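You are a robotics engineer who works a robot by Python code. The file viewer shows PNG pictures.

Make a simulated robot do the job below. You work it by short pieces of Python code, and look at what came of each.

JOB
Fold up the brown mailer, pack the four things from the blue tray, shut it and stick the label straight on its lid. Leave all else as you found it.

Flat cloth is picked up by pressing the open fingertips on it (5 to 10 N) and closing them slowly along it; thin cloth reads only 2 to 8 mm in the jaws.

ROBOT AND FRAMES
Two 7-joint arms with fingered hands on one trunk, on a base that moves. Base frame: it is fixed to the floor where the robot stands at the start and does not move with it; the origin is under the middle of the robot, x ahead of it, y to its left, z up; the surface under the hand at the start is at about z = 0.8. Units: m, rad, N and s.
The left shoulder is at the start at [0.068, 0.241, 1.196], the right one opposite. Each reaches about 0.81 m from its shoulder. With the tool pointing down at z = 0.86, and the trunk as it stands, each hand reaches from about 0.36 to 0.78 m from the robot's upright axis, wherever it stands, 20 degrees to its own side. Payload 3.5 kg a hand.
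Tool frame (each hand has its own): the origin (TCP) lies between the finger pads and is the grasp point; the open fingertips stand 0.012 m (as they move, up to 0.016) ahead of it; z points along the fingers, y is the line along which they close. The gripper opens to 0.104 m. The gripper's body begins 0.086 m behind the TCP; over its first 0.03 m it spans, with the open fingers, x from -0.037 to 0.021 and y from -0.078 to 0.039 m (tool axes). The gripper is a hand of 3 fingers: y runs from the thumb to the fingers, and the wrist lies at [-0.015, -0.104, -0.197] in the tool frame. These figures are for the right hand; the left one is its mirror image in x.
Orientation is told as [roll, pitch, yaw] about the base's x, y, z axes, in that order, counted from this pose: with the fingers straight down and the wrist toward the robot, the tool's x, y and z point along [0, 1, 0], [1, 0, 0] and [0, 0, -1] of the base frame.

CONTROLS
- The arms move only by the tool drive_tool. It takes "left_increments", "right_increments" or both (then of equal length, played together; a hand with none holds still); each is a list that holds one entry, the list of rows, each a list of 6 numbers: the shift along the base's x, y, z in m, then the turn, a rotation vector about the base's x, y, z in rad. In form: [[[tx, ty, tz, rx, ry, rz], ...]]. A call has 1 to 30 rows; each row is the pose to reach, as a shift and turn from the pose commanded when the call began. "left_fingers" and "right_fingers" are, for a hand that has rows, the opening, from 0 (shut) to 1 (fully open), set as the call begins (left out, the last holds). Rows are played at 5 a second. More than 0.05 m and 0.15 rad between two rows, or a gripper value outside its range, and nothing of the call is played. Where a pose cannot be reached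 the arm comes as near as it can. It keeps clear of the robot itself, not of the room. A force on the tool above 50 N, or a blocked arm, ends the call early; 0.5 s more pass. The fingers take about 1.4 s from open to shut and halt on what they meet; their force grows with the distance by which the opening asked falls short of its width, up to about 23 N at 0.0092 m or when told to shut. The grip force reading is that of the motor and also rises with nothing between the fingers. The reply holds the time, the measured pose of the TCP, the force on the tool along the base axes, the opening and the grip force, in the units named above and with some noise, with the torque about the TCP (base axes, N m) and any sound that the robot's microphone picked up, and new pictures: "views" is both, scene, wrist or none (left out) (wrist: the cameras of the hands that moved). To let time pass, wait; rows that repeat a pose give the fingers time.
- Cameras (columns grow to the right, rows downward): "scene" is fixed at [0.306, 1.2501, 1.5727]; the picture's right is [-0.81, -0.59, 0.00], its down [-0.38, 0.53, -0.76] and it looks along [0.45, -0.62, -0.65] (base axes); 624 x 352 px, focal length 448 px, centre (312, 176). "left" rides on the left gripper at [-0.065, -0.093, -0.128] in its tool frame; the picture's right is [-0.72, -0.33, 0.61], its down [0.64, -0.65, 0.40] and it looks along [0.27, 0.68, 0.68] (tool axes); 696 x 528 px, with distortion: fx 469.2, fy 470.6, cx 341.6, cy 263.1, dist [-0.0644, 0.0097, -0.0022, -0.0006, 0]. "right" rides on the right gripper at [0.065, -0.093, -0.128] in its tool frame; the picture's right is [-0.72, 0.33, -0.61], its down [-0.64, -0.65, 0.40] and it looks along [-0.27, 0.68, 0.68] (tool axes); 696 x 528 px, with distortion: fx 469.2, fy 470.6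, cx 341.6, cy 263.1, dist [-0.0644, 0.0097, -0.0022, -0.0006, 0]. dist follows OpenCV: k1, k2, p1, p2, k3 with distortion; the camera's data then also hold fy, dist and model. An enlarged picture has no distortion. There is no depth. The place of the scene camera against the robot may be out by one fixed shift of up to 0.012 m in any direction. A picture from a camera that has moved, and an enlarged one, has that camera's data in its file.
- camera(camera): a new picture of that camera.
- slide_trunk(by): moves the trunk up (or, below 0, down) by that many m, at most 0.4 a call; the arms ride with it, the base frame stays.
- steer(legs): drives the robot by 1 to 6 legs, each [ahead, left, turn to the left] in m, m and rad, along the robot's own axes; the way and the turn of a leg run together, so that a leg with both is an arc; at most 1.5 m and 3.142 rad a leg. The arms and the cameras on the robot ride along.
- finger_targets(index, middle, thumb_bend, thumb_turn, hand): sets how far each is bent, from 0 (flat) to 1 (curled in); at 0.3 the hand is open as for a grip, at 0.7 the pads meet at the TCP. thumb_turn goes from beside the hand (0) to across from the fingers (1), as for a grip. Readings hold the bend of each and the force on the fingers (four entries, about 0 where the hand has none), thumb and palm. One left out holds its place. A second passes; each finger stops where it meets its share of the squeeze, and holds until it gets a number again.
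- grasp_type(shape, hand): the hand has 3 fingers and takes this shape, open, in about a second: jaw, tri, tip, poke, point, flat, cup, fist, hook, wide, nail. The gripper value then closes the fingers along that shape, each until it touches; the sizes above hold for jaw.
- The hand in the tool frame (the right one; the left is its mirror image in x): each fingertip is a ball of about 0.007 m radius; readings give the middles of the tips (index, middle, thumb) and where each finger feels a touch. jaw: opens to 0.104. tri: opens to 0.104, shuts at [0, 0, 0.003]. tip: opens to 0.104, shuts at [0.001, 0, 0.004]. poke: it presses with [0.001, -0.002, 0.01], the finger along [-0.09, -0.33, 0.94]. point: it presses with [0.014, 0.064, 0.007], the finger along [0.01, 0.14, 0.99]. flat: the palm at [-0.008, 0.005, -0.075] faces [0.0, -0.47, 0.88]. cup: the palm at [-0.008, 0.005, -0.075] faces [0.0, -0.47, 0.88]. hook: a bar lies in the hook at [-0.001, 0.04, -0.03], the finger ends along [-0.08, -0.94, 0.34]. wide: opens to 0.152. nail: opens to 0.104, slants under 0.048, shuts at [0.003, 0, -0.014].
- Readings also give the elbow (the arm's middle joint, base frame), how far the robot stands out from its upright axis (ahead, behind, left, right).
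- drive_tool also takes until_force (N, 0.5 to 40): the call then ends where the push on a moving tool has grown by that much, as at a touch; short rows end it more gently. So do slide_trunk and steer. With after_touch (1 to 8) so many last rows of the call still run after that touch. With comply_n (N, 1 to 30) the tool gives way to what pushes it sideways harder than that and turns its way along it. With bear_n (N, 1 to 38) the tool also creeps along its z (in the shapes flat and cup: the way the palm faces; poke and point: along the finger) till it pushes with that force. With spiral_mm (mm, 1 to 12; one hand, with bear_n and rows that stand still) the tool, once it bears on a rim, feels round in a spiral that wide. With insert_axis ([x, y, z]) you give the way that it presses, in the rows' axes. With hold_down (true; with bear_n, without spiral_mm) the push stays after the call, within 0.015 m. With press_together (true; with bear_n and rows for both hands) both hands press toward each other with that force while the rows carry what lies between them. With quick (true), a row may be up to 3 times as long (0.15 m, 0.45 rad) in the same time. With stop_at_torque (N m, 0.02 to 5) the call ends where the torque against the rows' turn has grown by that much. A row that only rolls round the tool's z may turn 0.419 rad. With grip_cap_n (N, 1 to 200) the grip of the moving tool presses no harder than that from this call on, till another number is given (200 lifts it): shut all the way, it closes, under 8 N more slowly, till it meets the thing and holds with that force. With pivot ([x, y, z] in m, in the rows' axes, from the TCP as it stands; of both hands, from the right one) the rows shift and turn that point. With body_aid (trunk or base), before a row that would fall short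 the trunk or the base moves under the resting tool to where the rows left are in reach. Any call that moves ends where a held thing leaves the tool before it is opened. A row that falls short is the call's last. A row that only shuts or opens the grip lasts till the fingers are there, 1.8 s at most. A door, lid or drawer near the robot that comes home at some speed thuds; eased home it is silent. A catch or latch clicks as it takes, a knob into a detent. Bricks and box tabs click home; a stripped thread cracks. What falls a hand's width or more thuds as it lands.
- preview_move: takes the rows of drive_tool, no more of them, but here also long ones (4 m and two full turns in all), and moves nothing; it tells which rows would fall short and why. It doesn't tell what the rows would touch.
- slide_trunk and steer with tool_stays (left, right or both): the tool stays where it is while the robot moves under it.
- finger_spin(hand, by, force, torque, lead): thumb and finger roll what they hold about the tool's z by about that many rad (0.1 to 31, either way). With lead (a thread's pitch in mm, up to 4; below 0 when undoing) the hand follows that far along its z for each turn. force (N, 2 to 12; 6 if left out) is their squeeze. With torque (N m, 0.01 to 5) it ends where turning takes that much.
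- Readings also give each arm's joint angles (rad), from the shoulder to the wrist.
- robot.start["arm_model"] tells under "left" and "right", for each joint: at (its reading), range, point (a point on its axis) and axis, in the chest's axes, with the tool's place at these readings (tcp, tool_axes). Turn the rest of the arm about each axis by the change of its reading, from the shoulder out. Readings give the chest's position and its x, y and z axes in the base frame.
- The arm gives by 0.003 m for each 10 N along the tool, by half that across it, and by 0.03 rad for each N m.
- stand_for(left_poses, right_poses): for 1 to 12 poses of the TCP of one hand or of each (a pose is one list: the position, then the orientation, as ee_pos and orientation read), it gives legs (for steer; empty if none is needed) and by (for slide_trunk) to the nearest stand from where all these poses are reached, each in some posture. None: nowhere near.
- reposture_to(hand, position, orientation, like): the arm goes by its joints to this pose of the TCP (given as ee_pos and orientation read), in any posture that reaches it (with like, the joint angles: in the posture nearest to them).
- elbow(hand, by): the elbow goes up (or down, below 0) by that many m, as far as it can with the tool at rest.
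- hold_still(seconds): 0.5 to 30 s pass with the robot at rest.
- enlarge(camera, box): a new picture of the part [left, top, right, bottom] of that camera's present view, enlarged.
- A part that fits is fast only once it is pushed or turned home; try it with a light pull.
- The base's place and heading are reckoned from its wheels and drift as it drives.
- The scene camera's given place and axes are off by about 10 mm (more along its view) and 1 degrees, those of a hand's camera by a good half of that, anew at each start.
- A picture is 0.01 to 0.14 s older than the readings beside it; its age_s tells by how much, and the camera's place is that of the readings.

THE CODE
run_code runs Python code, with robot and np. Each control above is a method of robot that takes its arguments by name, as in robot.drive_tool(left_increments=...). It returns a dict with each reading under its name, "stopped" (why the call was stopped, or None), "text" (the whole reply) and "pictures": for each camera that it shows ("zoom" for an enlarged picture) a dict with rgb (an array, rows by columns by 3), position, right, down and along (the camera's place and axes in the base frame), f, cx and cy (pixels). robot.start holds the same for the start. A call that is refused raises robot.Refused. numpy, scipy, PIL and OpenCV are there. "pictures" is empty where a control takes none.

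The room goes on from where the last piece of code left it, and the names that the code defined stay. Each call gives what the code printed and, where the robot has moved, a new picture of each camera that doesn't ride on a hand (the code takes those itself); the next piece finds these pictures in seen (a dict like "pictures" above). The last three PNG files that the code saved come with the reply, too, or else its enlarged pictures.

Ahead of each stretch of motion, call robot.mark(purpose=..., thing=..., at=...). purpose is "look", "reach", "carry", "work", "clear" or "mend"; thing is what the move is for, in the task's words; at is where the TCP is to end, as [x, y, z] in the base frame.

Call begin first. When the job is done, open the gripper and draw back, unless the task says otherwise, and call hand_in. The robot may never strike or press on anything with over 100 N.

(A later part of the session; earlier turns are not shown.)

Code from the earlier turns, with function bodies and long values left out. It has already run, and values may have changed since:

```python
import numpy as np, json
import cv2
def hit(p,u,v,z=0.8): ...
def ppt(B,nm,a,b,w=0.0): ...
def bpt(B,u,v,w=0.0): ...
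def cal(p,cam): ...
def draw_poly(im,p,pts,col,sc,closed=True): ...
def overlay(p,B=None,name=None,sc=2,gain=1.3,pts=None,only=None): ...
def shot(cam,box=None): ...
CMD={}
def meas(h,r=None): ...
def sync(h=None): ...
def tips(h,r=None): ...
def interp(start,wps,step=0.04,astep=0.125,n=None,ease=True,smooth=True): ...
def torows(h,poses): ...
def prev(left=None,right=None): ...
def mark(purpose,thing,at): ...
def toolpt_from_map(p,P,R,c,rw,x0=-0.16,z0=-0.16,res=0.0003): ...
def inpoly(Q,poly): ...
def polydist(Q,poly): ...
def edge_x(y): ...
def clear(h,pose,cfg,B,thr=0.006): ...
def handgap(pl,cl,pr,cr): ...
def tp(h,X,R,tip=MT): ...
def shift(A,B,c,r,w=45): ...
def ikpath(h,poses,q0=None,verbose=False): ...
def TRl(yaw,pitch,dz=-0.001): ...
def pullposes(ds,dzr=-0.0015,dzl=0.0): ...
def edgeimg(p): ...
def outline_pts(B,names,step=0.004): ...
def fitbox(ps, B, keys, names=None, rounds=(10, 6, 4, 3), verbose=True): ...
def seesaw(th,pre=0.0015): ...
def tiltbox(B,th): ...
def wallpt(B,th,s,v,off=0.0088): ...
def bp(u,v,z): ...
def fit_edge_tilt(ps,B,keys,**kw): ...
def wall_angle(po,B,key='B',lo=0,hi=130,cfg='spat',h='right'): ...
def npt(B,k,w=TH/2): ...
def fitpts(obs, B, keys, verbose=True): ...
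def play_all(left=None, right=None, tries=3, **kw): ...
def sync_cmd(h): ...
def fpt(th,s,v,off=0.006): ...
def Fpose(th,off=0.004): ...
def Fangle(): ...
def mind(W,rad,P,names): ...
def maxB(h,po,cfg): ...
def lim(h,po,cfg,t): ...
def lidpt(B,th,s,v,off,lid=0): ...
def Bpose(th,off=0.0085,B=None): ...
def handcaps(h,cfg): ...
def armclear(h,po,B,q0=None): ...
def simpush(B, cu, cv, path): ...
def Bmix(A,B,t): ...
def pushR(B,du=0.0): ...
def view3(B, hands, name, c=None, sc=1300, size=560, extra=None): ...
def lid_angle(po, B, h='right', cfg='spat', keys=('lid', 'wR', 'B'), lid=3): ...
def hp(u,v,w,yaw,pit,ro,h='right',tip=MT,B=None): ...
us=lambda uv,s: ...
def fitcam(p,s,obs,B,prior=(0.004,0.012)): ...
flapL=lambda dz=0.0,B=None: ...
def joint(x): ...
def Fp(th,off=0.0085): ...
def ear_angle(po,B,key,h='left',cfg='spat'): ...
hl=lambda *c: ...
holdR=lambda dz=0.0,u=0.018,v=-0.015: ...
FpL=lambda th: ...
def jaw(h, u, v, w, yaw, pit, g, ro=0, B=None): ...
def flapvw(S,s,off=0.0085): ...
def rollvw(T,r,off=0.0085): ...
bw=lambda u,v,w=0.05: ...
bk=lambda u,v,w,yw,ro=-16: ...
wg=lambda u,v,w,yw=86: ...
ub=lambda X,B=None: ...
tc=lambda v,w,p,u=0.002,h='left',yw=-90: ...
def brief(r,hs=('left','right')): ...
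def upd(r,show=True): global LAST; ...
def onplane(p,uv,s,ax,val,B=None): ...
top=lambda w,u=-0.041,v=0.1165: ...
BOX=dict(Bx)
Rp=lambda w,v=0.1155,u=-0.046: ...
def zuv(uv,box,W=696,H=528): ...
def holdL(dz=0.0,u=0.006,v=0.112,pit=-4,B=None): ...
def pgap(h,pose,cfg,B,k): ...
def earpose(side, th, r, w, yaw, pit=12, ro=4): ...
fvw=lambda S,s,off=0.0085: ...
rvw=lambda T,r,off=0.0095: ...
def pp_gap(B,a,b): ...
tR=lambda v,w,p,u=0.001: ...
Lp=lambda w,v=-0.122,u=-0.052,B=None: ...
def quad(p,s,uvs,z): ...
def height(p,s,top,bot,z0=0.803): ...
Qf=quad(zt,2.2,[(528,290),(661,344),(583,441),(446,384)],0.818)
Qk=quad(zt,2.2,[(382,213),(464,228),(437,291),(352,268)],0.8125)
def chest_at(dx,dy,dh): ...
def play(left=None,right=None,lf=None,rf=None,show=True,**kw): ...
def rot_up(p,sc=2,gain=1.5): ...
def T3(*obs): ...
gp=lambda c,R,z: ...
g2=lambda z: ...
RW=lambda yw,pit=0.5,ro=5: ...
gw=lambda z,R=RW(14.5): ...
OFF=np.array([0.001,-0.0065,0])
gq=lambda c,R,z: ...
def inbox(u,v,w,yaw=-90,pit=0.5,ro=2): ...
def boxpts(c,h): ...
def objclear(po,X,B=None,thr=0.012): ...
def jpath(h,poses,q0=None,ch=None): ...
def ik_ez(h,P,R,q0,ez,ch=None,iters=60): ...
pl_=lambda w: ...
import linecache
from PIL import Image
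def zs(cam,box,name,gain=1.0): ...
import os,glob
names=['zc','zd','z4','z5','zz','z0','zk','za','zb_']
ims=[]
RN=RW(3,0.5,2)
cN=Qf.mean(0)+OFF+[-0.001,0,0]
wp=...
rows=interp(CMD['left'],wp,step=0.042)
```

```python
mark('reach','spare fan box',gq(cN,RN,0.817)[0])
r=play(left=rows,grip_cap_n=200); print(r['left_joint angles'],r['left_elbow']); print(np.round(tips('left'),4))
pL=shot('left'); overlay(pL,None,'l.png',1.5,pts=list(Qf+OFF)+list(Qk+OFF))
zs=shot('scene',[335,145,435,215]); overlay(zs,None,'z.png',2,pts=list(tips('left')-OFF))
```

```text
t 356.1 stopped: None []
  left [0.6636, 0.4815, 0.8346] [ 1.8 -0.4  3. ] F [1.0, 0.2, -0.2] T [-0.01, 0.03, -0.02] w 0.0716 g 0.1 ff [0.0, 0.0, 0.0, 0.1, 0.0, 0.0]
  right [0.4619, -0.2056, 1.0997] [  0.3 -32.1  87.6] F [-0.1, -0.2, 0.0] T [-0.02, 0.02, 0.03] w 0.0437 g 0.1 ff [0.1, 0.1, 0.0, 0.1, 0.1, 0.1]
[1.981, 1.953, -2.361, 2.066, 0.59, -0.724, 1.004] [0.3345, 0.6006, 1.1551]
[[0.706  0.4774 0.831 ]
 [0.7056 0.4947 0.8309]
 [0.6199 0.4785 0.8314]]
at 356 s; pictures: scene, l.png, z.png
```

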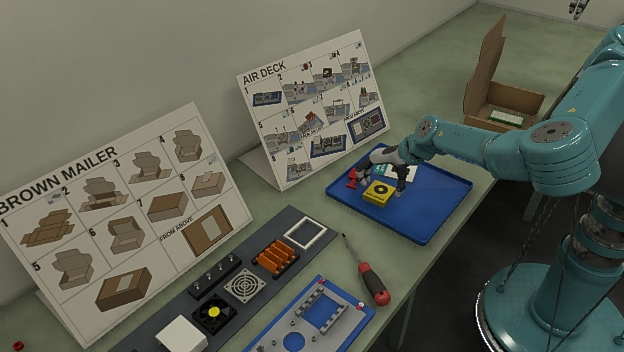

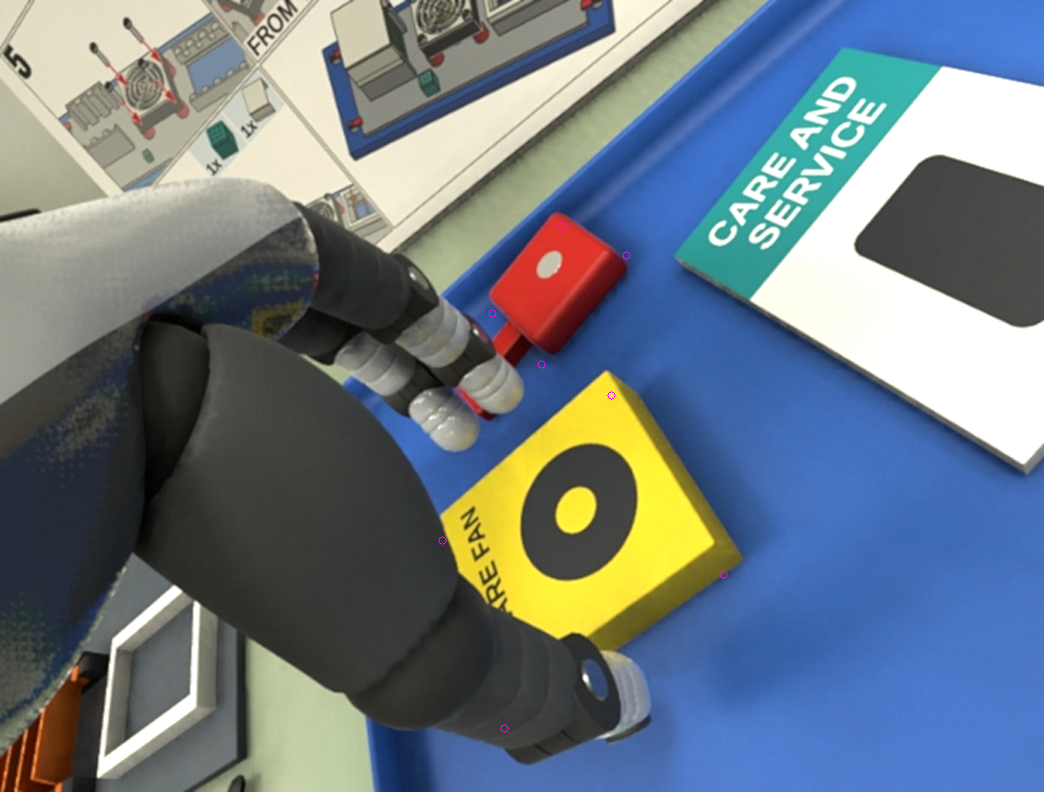

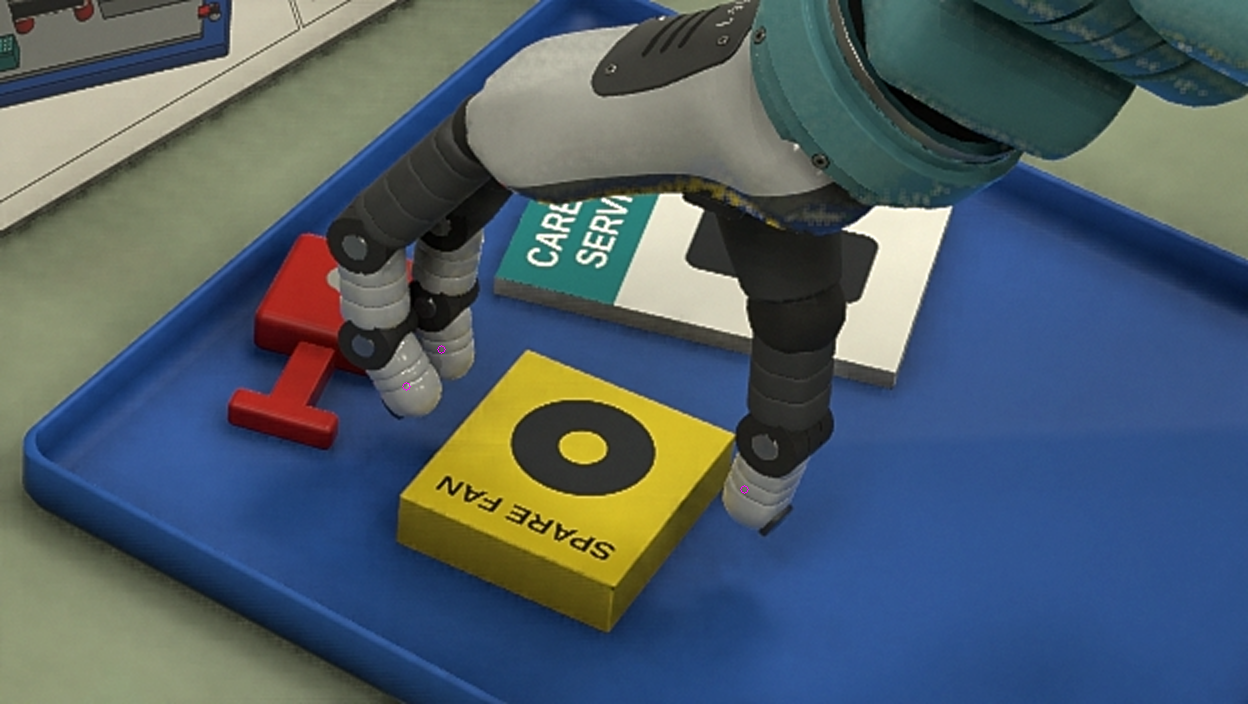

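```python
for a,b in [((528,350),(608,371)),((737,434),(711,539)),((497,279),(676,258)),((896,372),(1026,461)),((615,305),(752,296))]:
    T3((zs,2,a),(pL,1.5,b))
print('fan by left',np.round([hit(pL,*us(uv,1.5),0.8185) for uv in [(608,371),(711,539)]],4))
zk=shot('left',[290,120,450,290]); overlay(zk,None,'l.png',1.5,gain=1.0)
zb=shot('left',[430,110,560,240]); overlay(zb,None,'b.png',1.5,gain=1.0)
zf=shot('scene',[345,160,385,200]); overlay(zf,None,'z.png',2,gain=1.5)
```

```text
[0.7007 0.4499 0.8143] [0.0041 0.0041]
[0.6427 0.4476 0.8138] [0.0044 0.0044]
[0.7275 0.418  0.8037] [0.0042 0.0042]
[0.6263 0.3875 0.7993] [0.0033 0.0033]
[0.6978 0.4085 0.8034] [0.0046 0.0046]
fan by left [[0.7023 0.4486 0.8185]
 [0.6453 0.4467 0.8185]]
at 356 s; pictures: l.png, b.png, z.png
```

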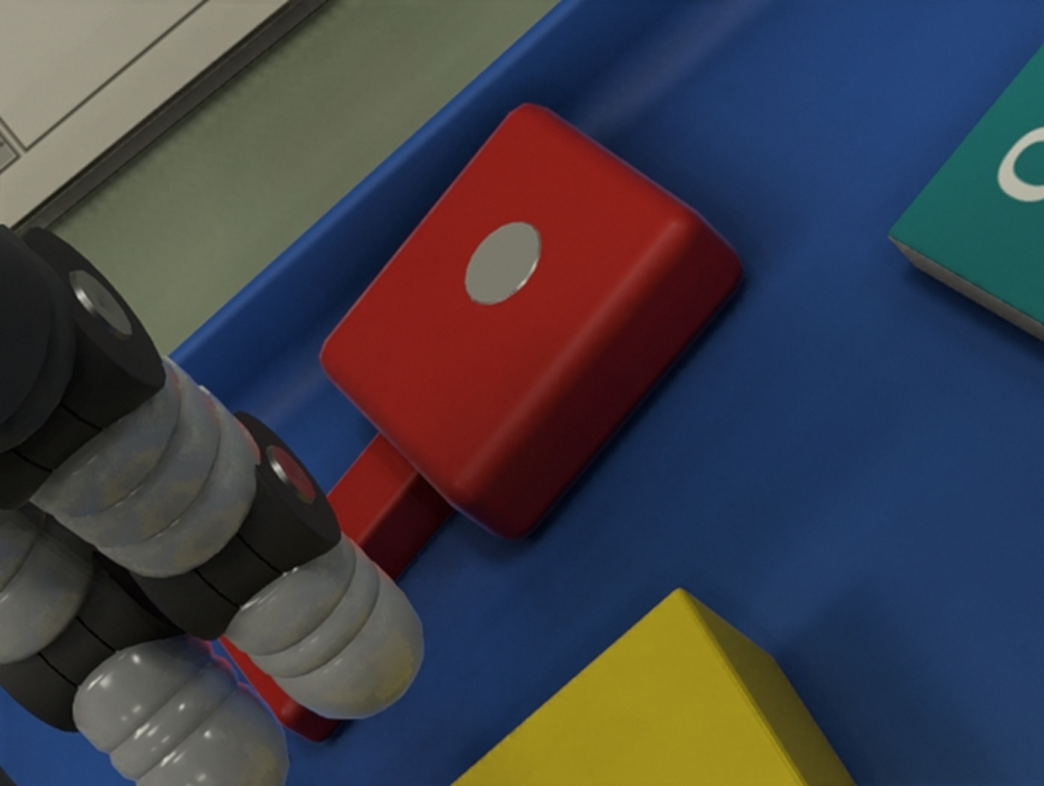

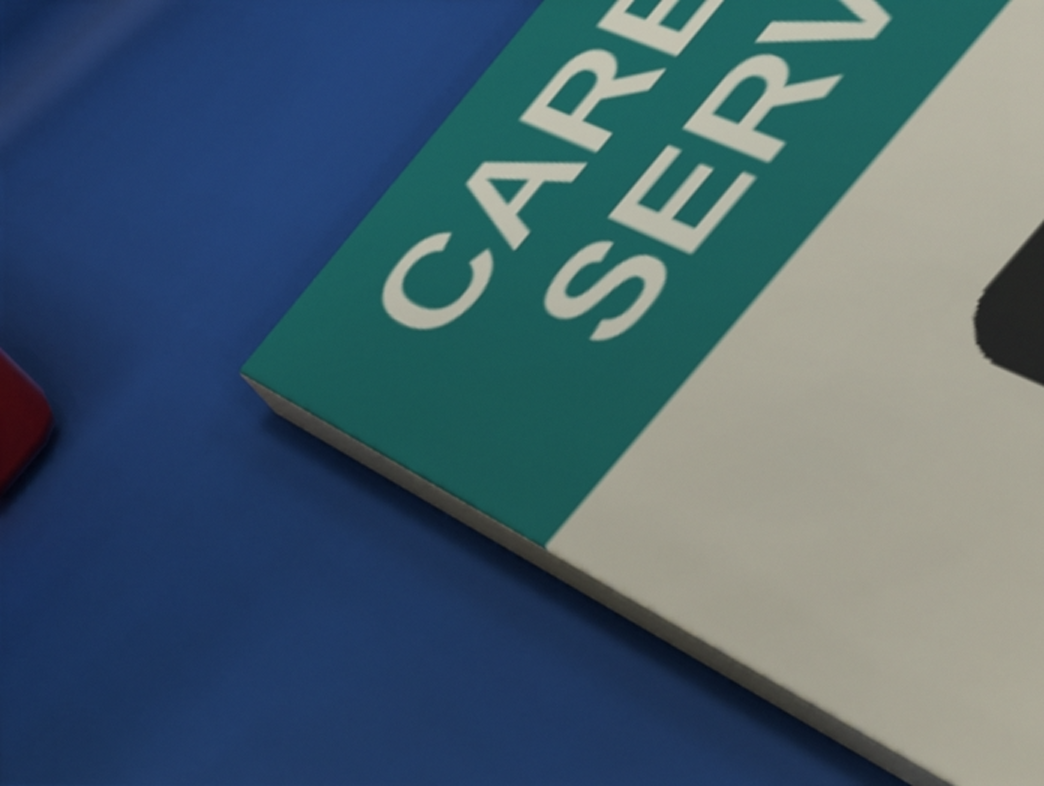

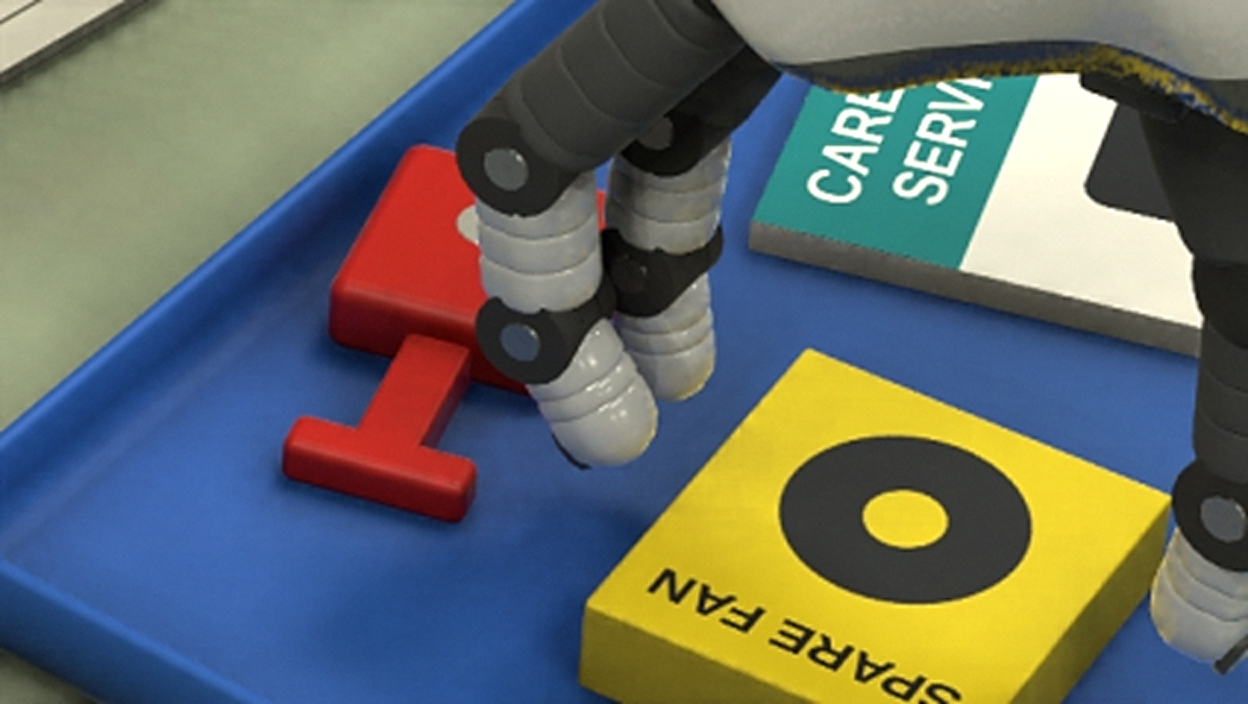

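```python
cN=cN+[0.004,-0.002,0]
r=play(left=[gq(cN,RN,z) for z in (0.830,0.823,0.8185,0.8172)],show=False)
mark('work','spare fan box',CMD['left'][0])
r=play(left=[gq(cN,RN,0.817)]*4,lf=0.30,grip_cap_n=12); print(np.round(tips('left'),4),r['left_fingertips'])
P,R=CMD['left']; mark('carry','spare fan box',bpt(BOX,-0.03,0.025,0.016))
if r['left_gripper_width']>0.05 and r['left_grip_force']>5:
    r=play(left=[(P+[0,0,dz],R) for dz in (0.004,0.014,0.028)]); print(r['left_fingertips'],r['left_joint angles'],r['left_elbow'])
pL=shot('left'); overlay(pL,None,'l.png',1.5)
zs=shot('scene',[335,140,435,210]); overlay(zs,None,'z.png',2)
```

```text
t 358.6 stopped: None [('left_mean force', [0.12, -0.14, 0.2]), ('right_mean force', [-0.26, -0.22, 0.03])]
  extra: ['left_touch: [[-0.0051, 0.0285, 0.0041], [0.011, 0.0294, 0.0035], [-0.0001, -0.0291, 0.0032]]']
  left [0.6671, 0.4811, 0.8175] [ 1.7 -0.6  2.9] F [-0.2, 0.3, -0.2] T [0.01, -0.03, 0.0] w 0.052 g 11.6 ff [7.6, 4.0, 0.0, 0.0, 11.5, 0.0]
  right [0.4628, -0.2047, 1.0996] [  0.3 -32.1  87.6] F [0.6, -0.1, -0.6] T [0.01, -0.01, 0.0] w 0.0437 g 0.0 ff [0.1, 0.0, 0.1, 0.0, 0.1, 0.0]
[[0.7003 0.4775 0.8139]
 [0.7    0.4935 0.8144]
 [0.6329 0.4797 0.8147]] [[-0.0054, 0.0329, 0.0038], [0.0106, 0.0335, 0.0038], [0.0003, -0.0343, 0.0025]]
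t 359.6 stopped: None []
  extra: ['left_touch: [[-0.0056, 0.0283, 0.0047], [0.0111, 0.0287, 0.0039], [0.0001, -0.0291, 0.0032]]']
  left [0.6678, 0.4813, 0.8446] [ 1.7 -0.5  2.9] F [0.3, 0.0, 0.0] T [0.01, 0.01, 0.01] w 0.052 g 12.1 ff [7.6, 3.9, 0.0, 0.0, 11.5, 0.0]
  right [0.4628, -0.2048, 1.0993] [  0.3 -32.1  87.5] F [-0.1, 0.4, 0.2] T [0.01, -0.04, 0.03] w 0.0437 g 0.1 ff [0.0, 0.0, 0.0, 0.0, 0.1, 0.1]
[[-0.0054, 0.0329, 0.0038], [0.0106, 0.0335, 0.0038], [0.0003, -0.0343, 0.0025]] [1.749, 1.888, -2.18, 2.079, 0.574, -0.686, 1.115] [0.3476, 0.6029, 1.177]
at 360 s; pictures: scene, l.png, z.png
```

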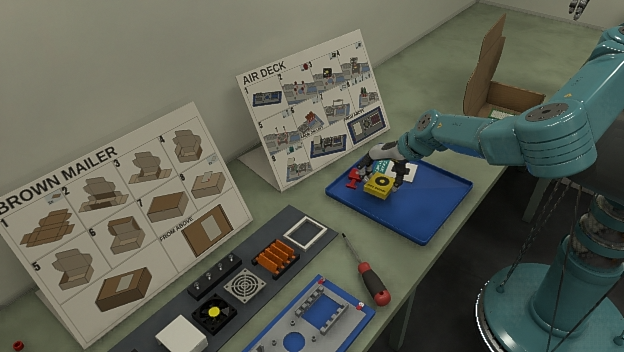

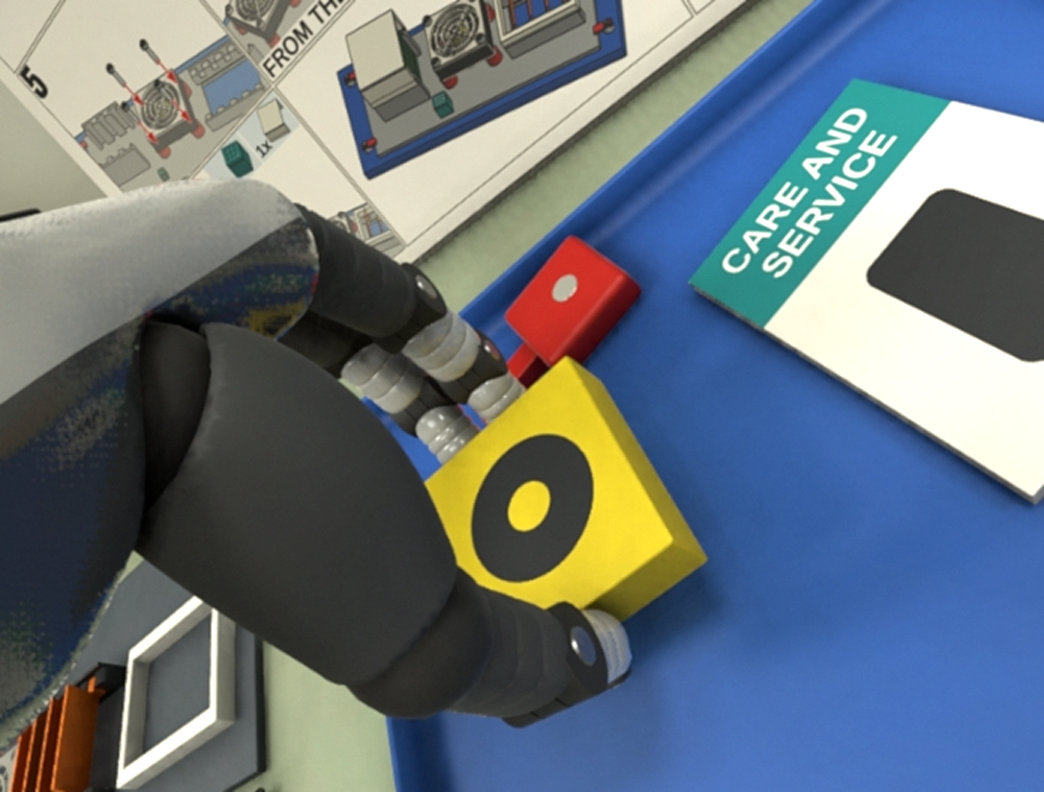

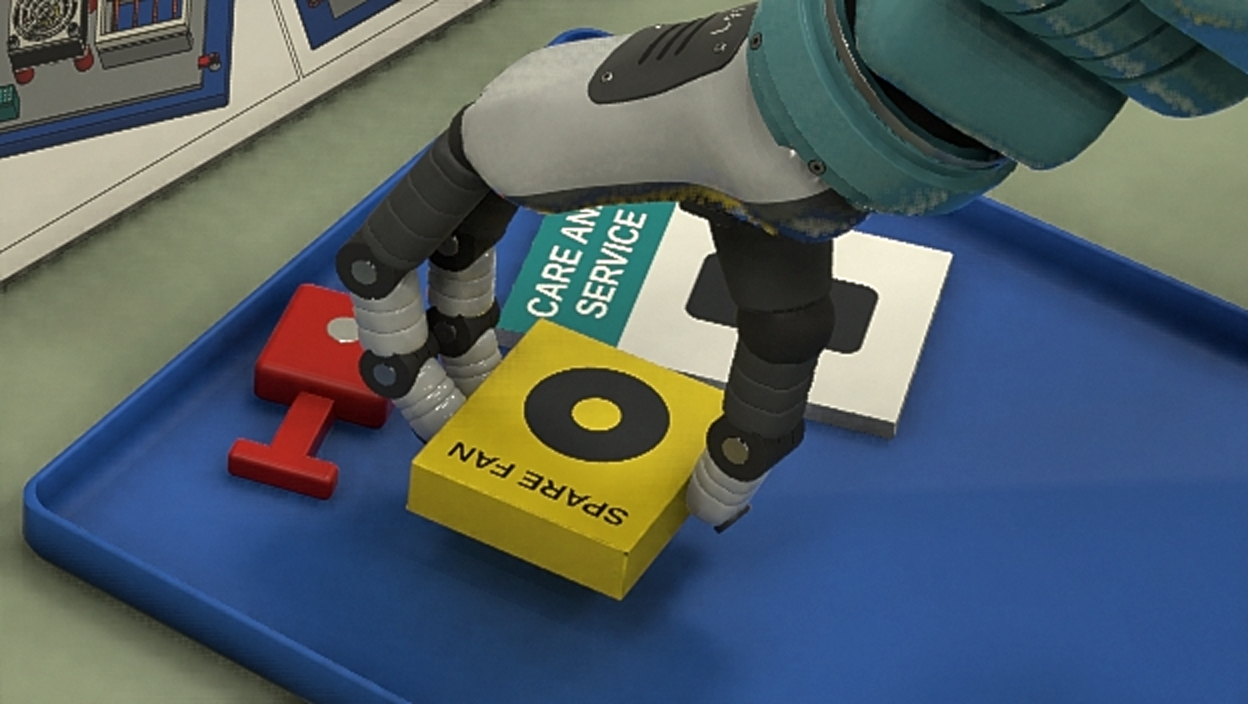

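```python
pf=lambda w:inbox(-0.022,0.030,w,-88)
wp=[(np.array([0.635,0.405,0.866]),RW(-30,4,2)),(np.array([0.587,0.29,0.886]),RW(-68,10,2)),(np.array([0.542,0.20,0.901]),RW(-83,15,2)),inbox(0.002,0.115,0.110,-87,16),inbox(-0.016,0.045,0.104,-88,7),pf(0.066)]
rows=interp(CMD['left'],wp,step=0.042); print(len(rows)); jpath('left',rows[1::2])
XN=boxpts([0.003,0,0.0062],[0.034,0.029,0.008])
print([c for po in rows for c in clear('left',po,0.53,BOX,0.010)+objclear(po,XN)]); print([armclear('left',po,BOX)[1] for po in rows[-6:]+[pf(0.016)]]); prev(left=rows+[pf(0.016)])
```

```text
20
[0.659 0.459 0.852] [ 1.62  1.89 -2.08  2.12  0.59 -0.57  1.  ] 0.0 0.4 elbow [0.34 0.6  1.19] d 0.335
[0.646 0.43  0.86 ] [ 1.47  1.9  -1.97  2.17  0.65 -0.43  0.81] 0.0 0.35 elbow [0.34 0.6  1.2 ] d 0.323
[0.632 0.397 0.868] [ 1.3   1.89 -1.83  2.21  0.77 -0.3   0.57] 0.0 0.31 elbow [0.35 0.6  1.22] d 0.313
[0.618 0.363 0.874] [ 0.99  1.87 -1.58  2.23  1.02 -0.15  0.24] 0.0 0.29 elbow [0.37 0.6  1.24] d 0.308
[0.602 0.324 0.88 ] [ 0.2   1.91 -0.93  2.25  1.32  0.09 -0.08] 0.0 0.26 elbow [0.42 0.57 1.28] d 0.301
[0.579 0.274 0.889] [-0.09  1.93 -0.63  2.31  1.08  0.14  0.07] 0.0 0.2 elbow [0.45 0.56 1.28] d 0.287
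[0.543 0.203 0.901] [-0.4   1.85 -0.23  2.41  1.    0.01  0.07] 0.0 0.1 elbow [0.47 0.56 1.25] d 0.262
[0.528 0.129 0.91 ] [-1.12  1.9   0.61  2.47  0.31 -0.26  0.85] 0.0001 0.03 elbow [0.52 0.53 1.21] d 0.245
[0.512 0.049 0.908] [-1.15  2.41  0.73  2.43  0.18 -0.52  1.36] 0.0001 0.0 elbow [0.6  0.4  1.25] d 0.257
[0.504 0.021 0.867] [-1.15  2.57  0.79  2.3   0.4  -0.6   1.31] 0.0647 0.0 elbow [0.61 0.35 1.25] d 0.290
['sL 12', 'tL 10', 'iL 11']
[(np.float64(0.129), 'wL'), (np.float64(0.105), 'wL'), (np.float64(0.084), 'wL'), (np.float64(0.077), 'wL'), (np.float64(0.064), 'flap'), (np.float64(0.058), 'flap'), (np.float64(0.039), 'wL')]
every row is in reach
left fingertips at the last pose, as now bent (base frame): [[0.499, -0.012, 0.813], [0.516, -0.012, 0.814], [0.5, 0.055, 0.814]]
at 360 s; pictures: scene
```

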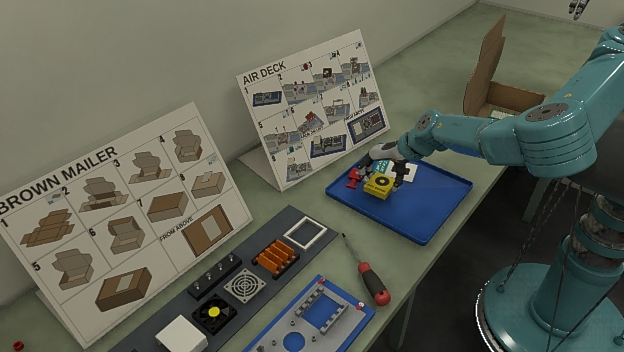

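```python
for pa,pb,pc in ((-10,-8,8),(-14,-14,4)):
    wp=[(np.array([0.628,0.405,0.868]),RW(-28,pa,2)),(np.array([0.578,0.29,0.886]),RW(-70,pb,2)),(np.array([0.545,0.20,0.901]),RW(-85,pc,2)),inbox(0.004,0.115,0.111,-88,13),inbox(-0.016,0.045,0.107,-88,7),pf(0.066)]
    rows=interp(CMD['left'],wp,step=0.042); print(len(rows)); jpath('left',rows[1::2])
    print([c for po in rows for c in clear('left',po,0.53,BOX,0.010)+objclear(po,XN)])
```

```text
21
[0.655 0.458 0.853] [ 1.59  1.86 -2.02  2.12  0.72 -0.66  0.92] 0.0 0.4 elbow [0.35 0.6  1.19] d 0.335
[0.639 0.427 0.863] [ 1.46  1.84 -1.86  2.16  0.94 -0.66  0.62] 0.0 0.35 elbow [0.36 0.6  1.2 ] d 0.324
[0.623 0.395 0.87 ] [ 1.4   1.8  -1.76  2.21  1.1  -0.69  0.37] 0.0 0.31 elbow [0.38 0.6  1.21] d 0.313
[0.608 0.362 0.876] [ 1.35  1.78 -1.71  2.26  1.19 -0.68  0.16] 0.0 0.25 elbow [0.38 0.6  1.21] d 0.299
[0.593 0.326 0.881] [ 1.33  1.72 -1.67  2.31  1.26 -0.69 -0.02] 0.0 0.2 elbow [0.4  0.59 1.2 ] d 0.286
[0.576 0.285 0.887] [ 1.31  1.65 -1.63  2.36  1.31 -0.71 -0.16] 0.0 0.15 elbow [0.42 0.59 1.19] d 0.274
[0.555 0.233 0.896] [ 1.28  1.6  -1.64  2.41  1.37 -0.55 -0.3 ] 0.0 0.1 elbow [0.43 0.58 1.19] d 0.262
[0.538 0.167 0.906] [ 1.25  1.45 -1.63  2.45  1.19 -0.48 -0.12] 0.0 0.06 elbow [0.47 0.56 1.17] d 0.251
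[0.522 0.088 0.912] [ 1.21  1.15 -1.56  2.46  0.82 -0.64  0.34] 0.0 0.05 elbow [0.53 0.51 1.13] d 0.248
[0.506 0.026 0.893] [ 1.22  0.79 -1.54  2.35  0.76 -0.96  0.51] 0.0 0.16 elbow [0.57 0.42 1.09] d 0.276
['tL 12']
22
[0.656 0.46  0.853] [ 1.59  1.85 -2.01  2.11  0.75 -0.67  0.91] 0.0 0.41 elbow [0.36 0.6  1.19] d 0.338
[0.641 0.432 0.861] [ 1.47  1.82 -1.85  2.14  0.98 -0.71  0.61] 0.0 0.38 elbow [0.37 0.6  1.2 ] d 0.330
[0.626 0.401 0.869] [ 1.42  1.76 -1.75  2.17  1.15 -0.79  0.38] 0.0 0.34 elbow [0.39 0.6  1.2 ] d 0.322
[0.611 0.369 0.874] [ 1.39  1.73 -1.71  2.24  1.2  -0.8   0.21] 0.0 0.28 elbow [0.4  0.59 1.2 ] d 0.306
[0.596 0.334 0.879] [ 1.37  1.68 -1.67  2.3   1.24 -0.83  0.07] 0.0 0.22 elbow [0.41 0.59 1.2 ] d 0.291
[0.58  0.296 0.885] [ 1.36  1.59 -1.63  2.35  1.27 -0.88 -0.04] 0.0 0.16 elbow [0.44 0.58 1.19] d 0.278
[0.562 0.252 0.893] [ 1.33  1.57 -1.63  2.4   1.3  -0.74 -0.15] 0.0 0.11 elbow [0.44 0.58 1.19] d 0.264
[0.544 0.198 0.901] [ 1.29  1.5  -1.63  2.44  1.3  -0.58 -0.23] 0.0 0.08 elbow [0.46 0.57 1.18] d 0.255
[0.53  0.124 0.911] [ 1.24  1.3  -1.6   2.47  0.96 -0.54  0.16] 0.0 0.04 elbow [0.5  0.54 1.15] d 0.247
[0.512 0.046 0.909] [ 1.23  0.93 -1.53  2.42  0.76 -0.84  0.48] 0.0 0.09 elbow [0.56 0.45 1.11] d 0.259
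[0.504 0.021 0.867] [ 1.2   0.73 -1.57  2.29  0.73 -0.99  0.51] 0.0 0.23 elbow [0.57 0.4  1.08] d 0.293
['tL 12']
at 360 s; pictures: none, as the robot has not moved
```

```python
wp=[(np.array([0.628,0.405,0.868]),RW(-28,-9,2)),(np.array([0.578,0.29,0.886]),RW(-70,-7,2)),(np.array([0.545,0.20,0.902]),RW(-85,8,2)),inbox(0.004,0.115,0.112,-88,13),inbox(-0.016,0.045,0.108,-88,7),pf(0.066),pf(0.030)]
rows=interp(CMD['left'],wp,step=0.042)
r=play(left=rows); print(r['left_joint angles'],r['left_elbow'])
pL=shot('left'); overlay(pL,BOX,'l.png',1.5,only=['base','F','sR','iR','B']); pR=shot('right'); overlay(pR,BOX,'r.png',1.5,only=['base','F','iL','B'])
```

```text
t 364.5 stopped: None []
  extra: ['left_touch: [[-0.006, 0.0283, 0.0036], [0.0112, 0.0289, 0.0033], [0.0007, -0.0294, 0.003]]']
  left [0.5036, 0.0195, 0.8316] [  1.7  -0.7 -85.7] F [0.4, -0.2, -0.1] T [0.0, -0.04, 0.0] w 0.0518 g 11.8 ff [7.4, 3.9, 0.0, 0.0, 11.3, 0.1]
  right [0.4628, -0.2048, 1.0996] [  0.2 -32.1  87.6] F [0.3, 0.0, 0.3] T [0.0, -0.01, 0.0] w 0.0437 g 0.0 ff [0.0, 0.0, 0.0, 0.1, 0.0, 0.1]
[1.264, 0.709, -1.756, 2.225, 0.621, -0.859, 0.614] [0.5847, 0.392, 1.0862]
at 364 s; pictures: scene, l.png, r.png
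```

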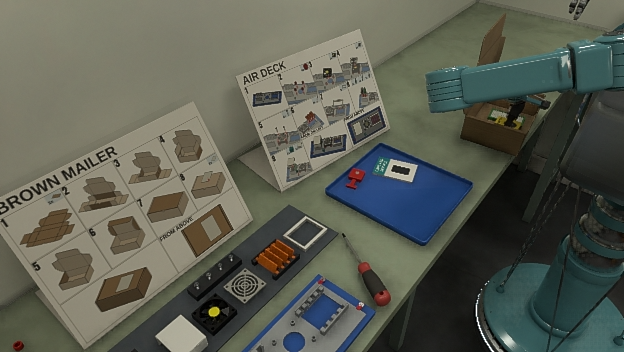

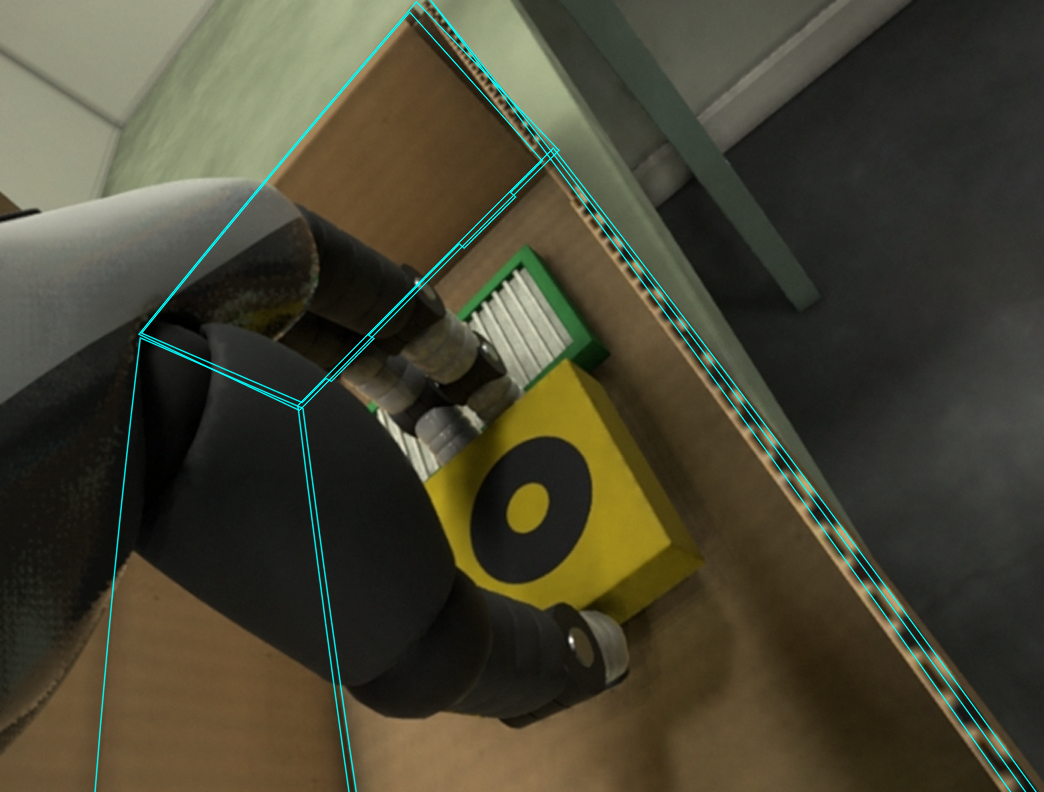

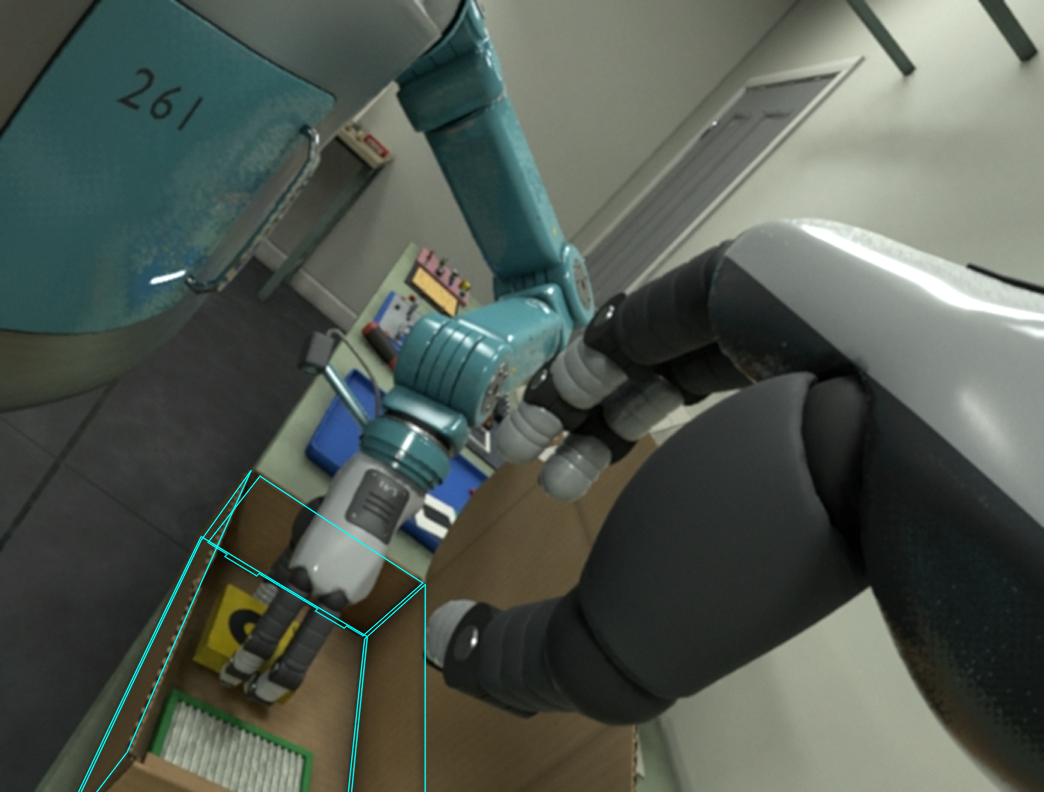

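```python
pf=lambda w:inbox(-0.022,0.033,w,-88)
r=play(left=[pf(0.023),pf(0.019),pf(0.0165),pf(0.0145),pf(0.0125)],until_force=2.5); sync_cmd('left')
P,R=CMD['left']; mark('clear','spare fan box',P+[0,0.01,0.075])
if r['left_ee_pos'][2]<0.820:
    r=play(left=[(P+[0,0,0.001],R),(P+[0,0,0.002],R),(P+[0,0,0.012],R),(P+[0.001,0.002,0.04],R),(P+[0.004,0.008,0.075],R)],lf=0.42)
    pL=shot('left'); overlay(pL,BOX,'l.png',1.5,only=['base','F','sR','iR','B'])
    pR=shot('right'); overlay(pR,None,'r.png',1.5)
zs=shot('scene',[335,145,395,200]); overlay(zs,None,'z.png',2,gain=1.4)
```

```text
t 366.3 stopped: stopped in row 5 (left hand): the force on the tool changed by as much as was asked; the commanded pose now lies on the row's line, as far along as the tool got []
  extra: ['left_touch: [[-0.0063, 0.0282, 0.0042], [0.0107, 0.0294, 0.0044], [-0.0003, -0.0291, 0.0036]]', "stopped in row 5 (left hand): the force on the tool changed by as much as was asked; the commanded pose now lies on the row's line, as far along as the tool got"]
  left [0.5034, 0.025, 0.8168] [  1.7  -0.7 -85.7] F [-0.6, 0.3, 1.6] T [0.03, 0.0, 0.0] w 0.0518 g 12.0 ff [7.5, 4.1, 0.1, 0.1, 11.7, 0.1]
  right [0.4628, -0.2047, 1.0996] [  0.3 -32.1  87.6] F [-0.4, 0.2, 0.4] T [-0.04, 0.05, 0.05] w 0.0437 g 0.0 ff [0.1, 0.0, 0.0, 0.0, 0.0, 0.0]
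t 367.7 stopped: None []
  left [0.5061, 0.0331, 0.8901] [  1.8  -0.7 -85.7] F [0.4, -0.5, -0.3] T [-0.01, 0.0, 0.03] w 0.0644 g 0.0 ff [0.1, 0.1, 0.0, 0.1, 0.0, 0.0]
  right [0.4628, -0.2047, 1.0995] [  0.3 -32.1  87.6] F [-0.1, -0.2, -0.2] T [0.02, -0.02, -0.01] w 0.0437 g 0.0 ff [0.0, 0.0, 0.0, 0.0, 0.0, 0.0]
at 368 s; pictures: scene, l.png, r.png, z.png
```

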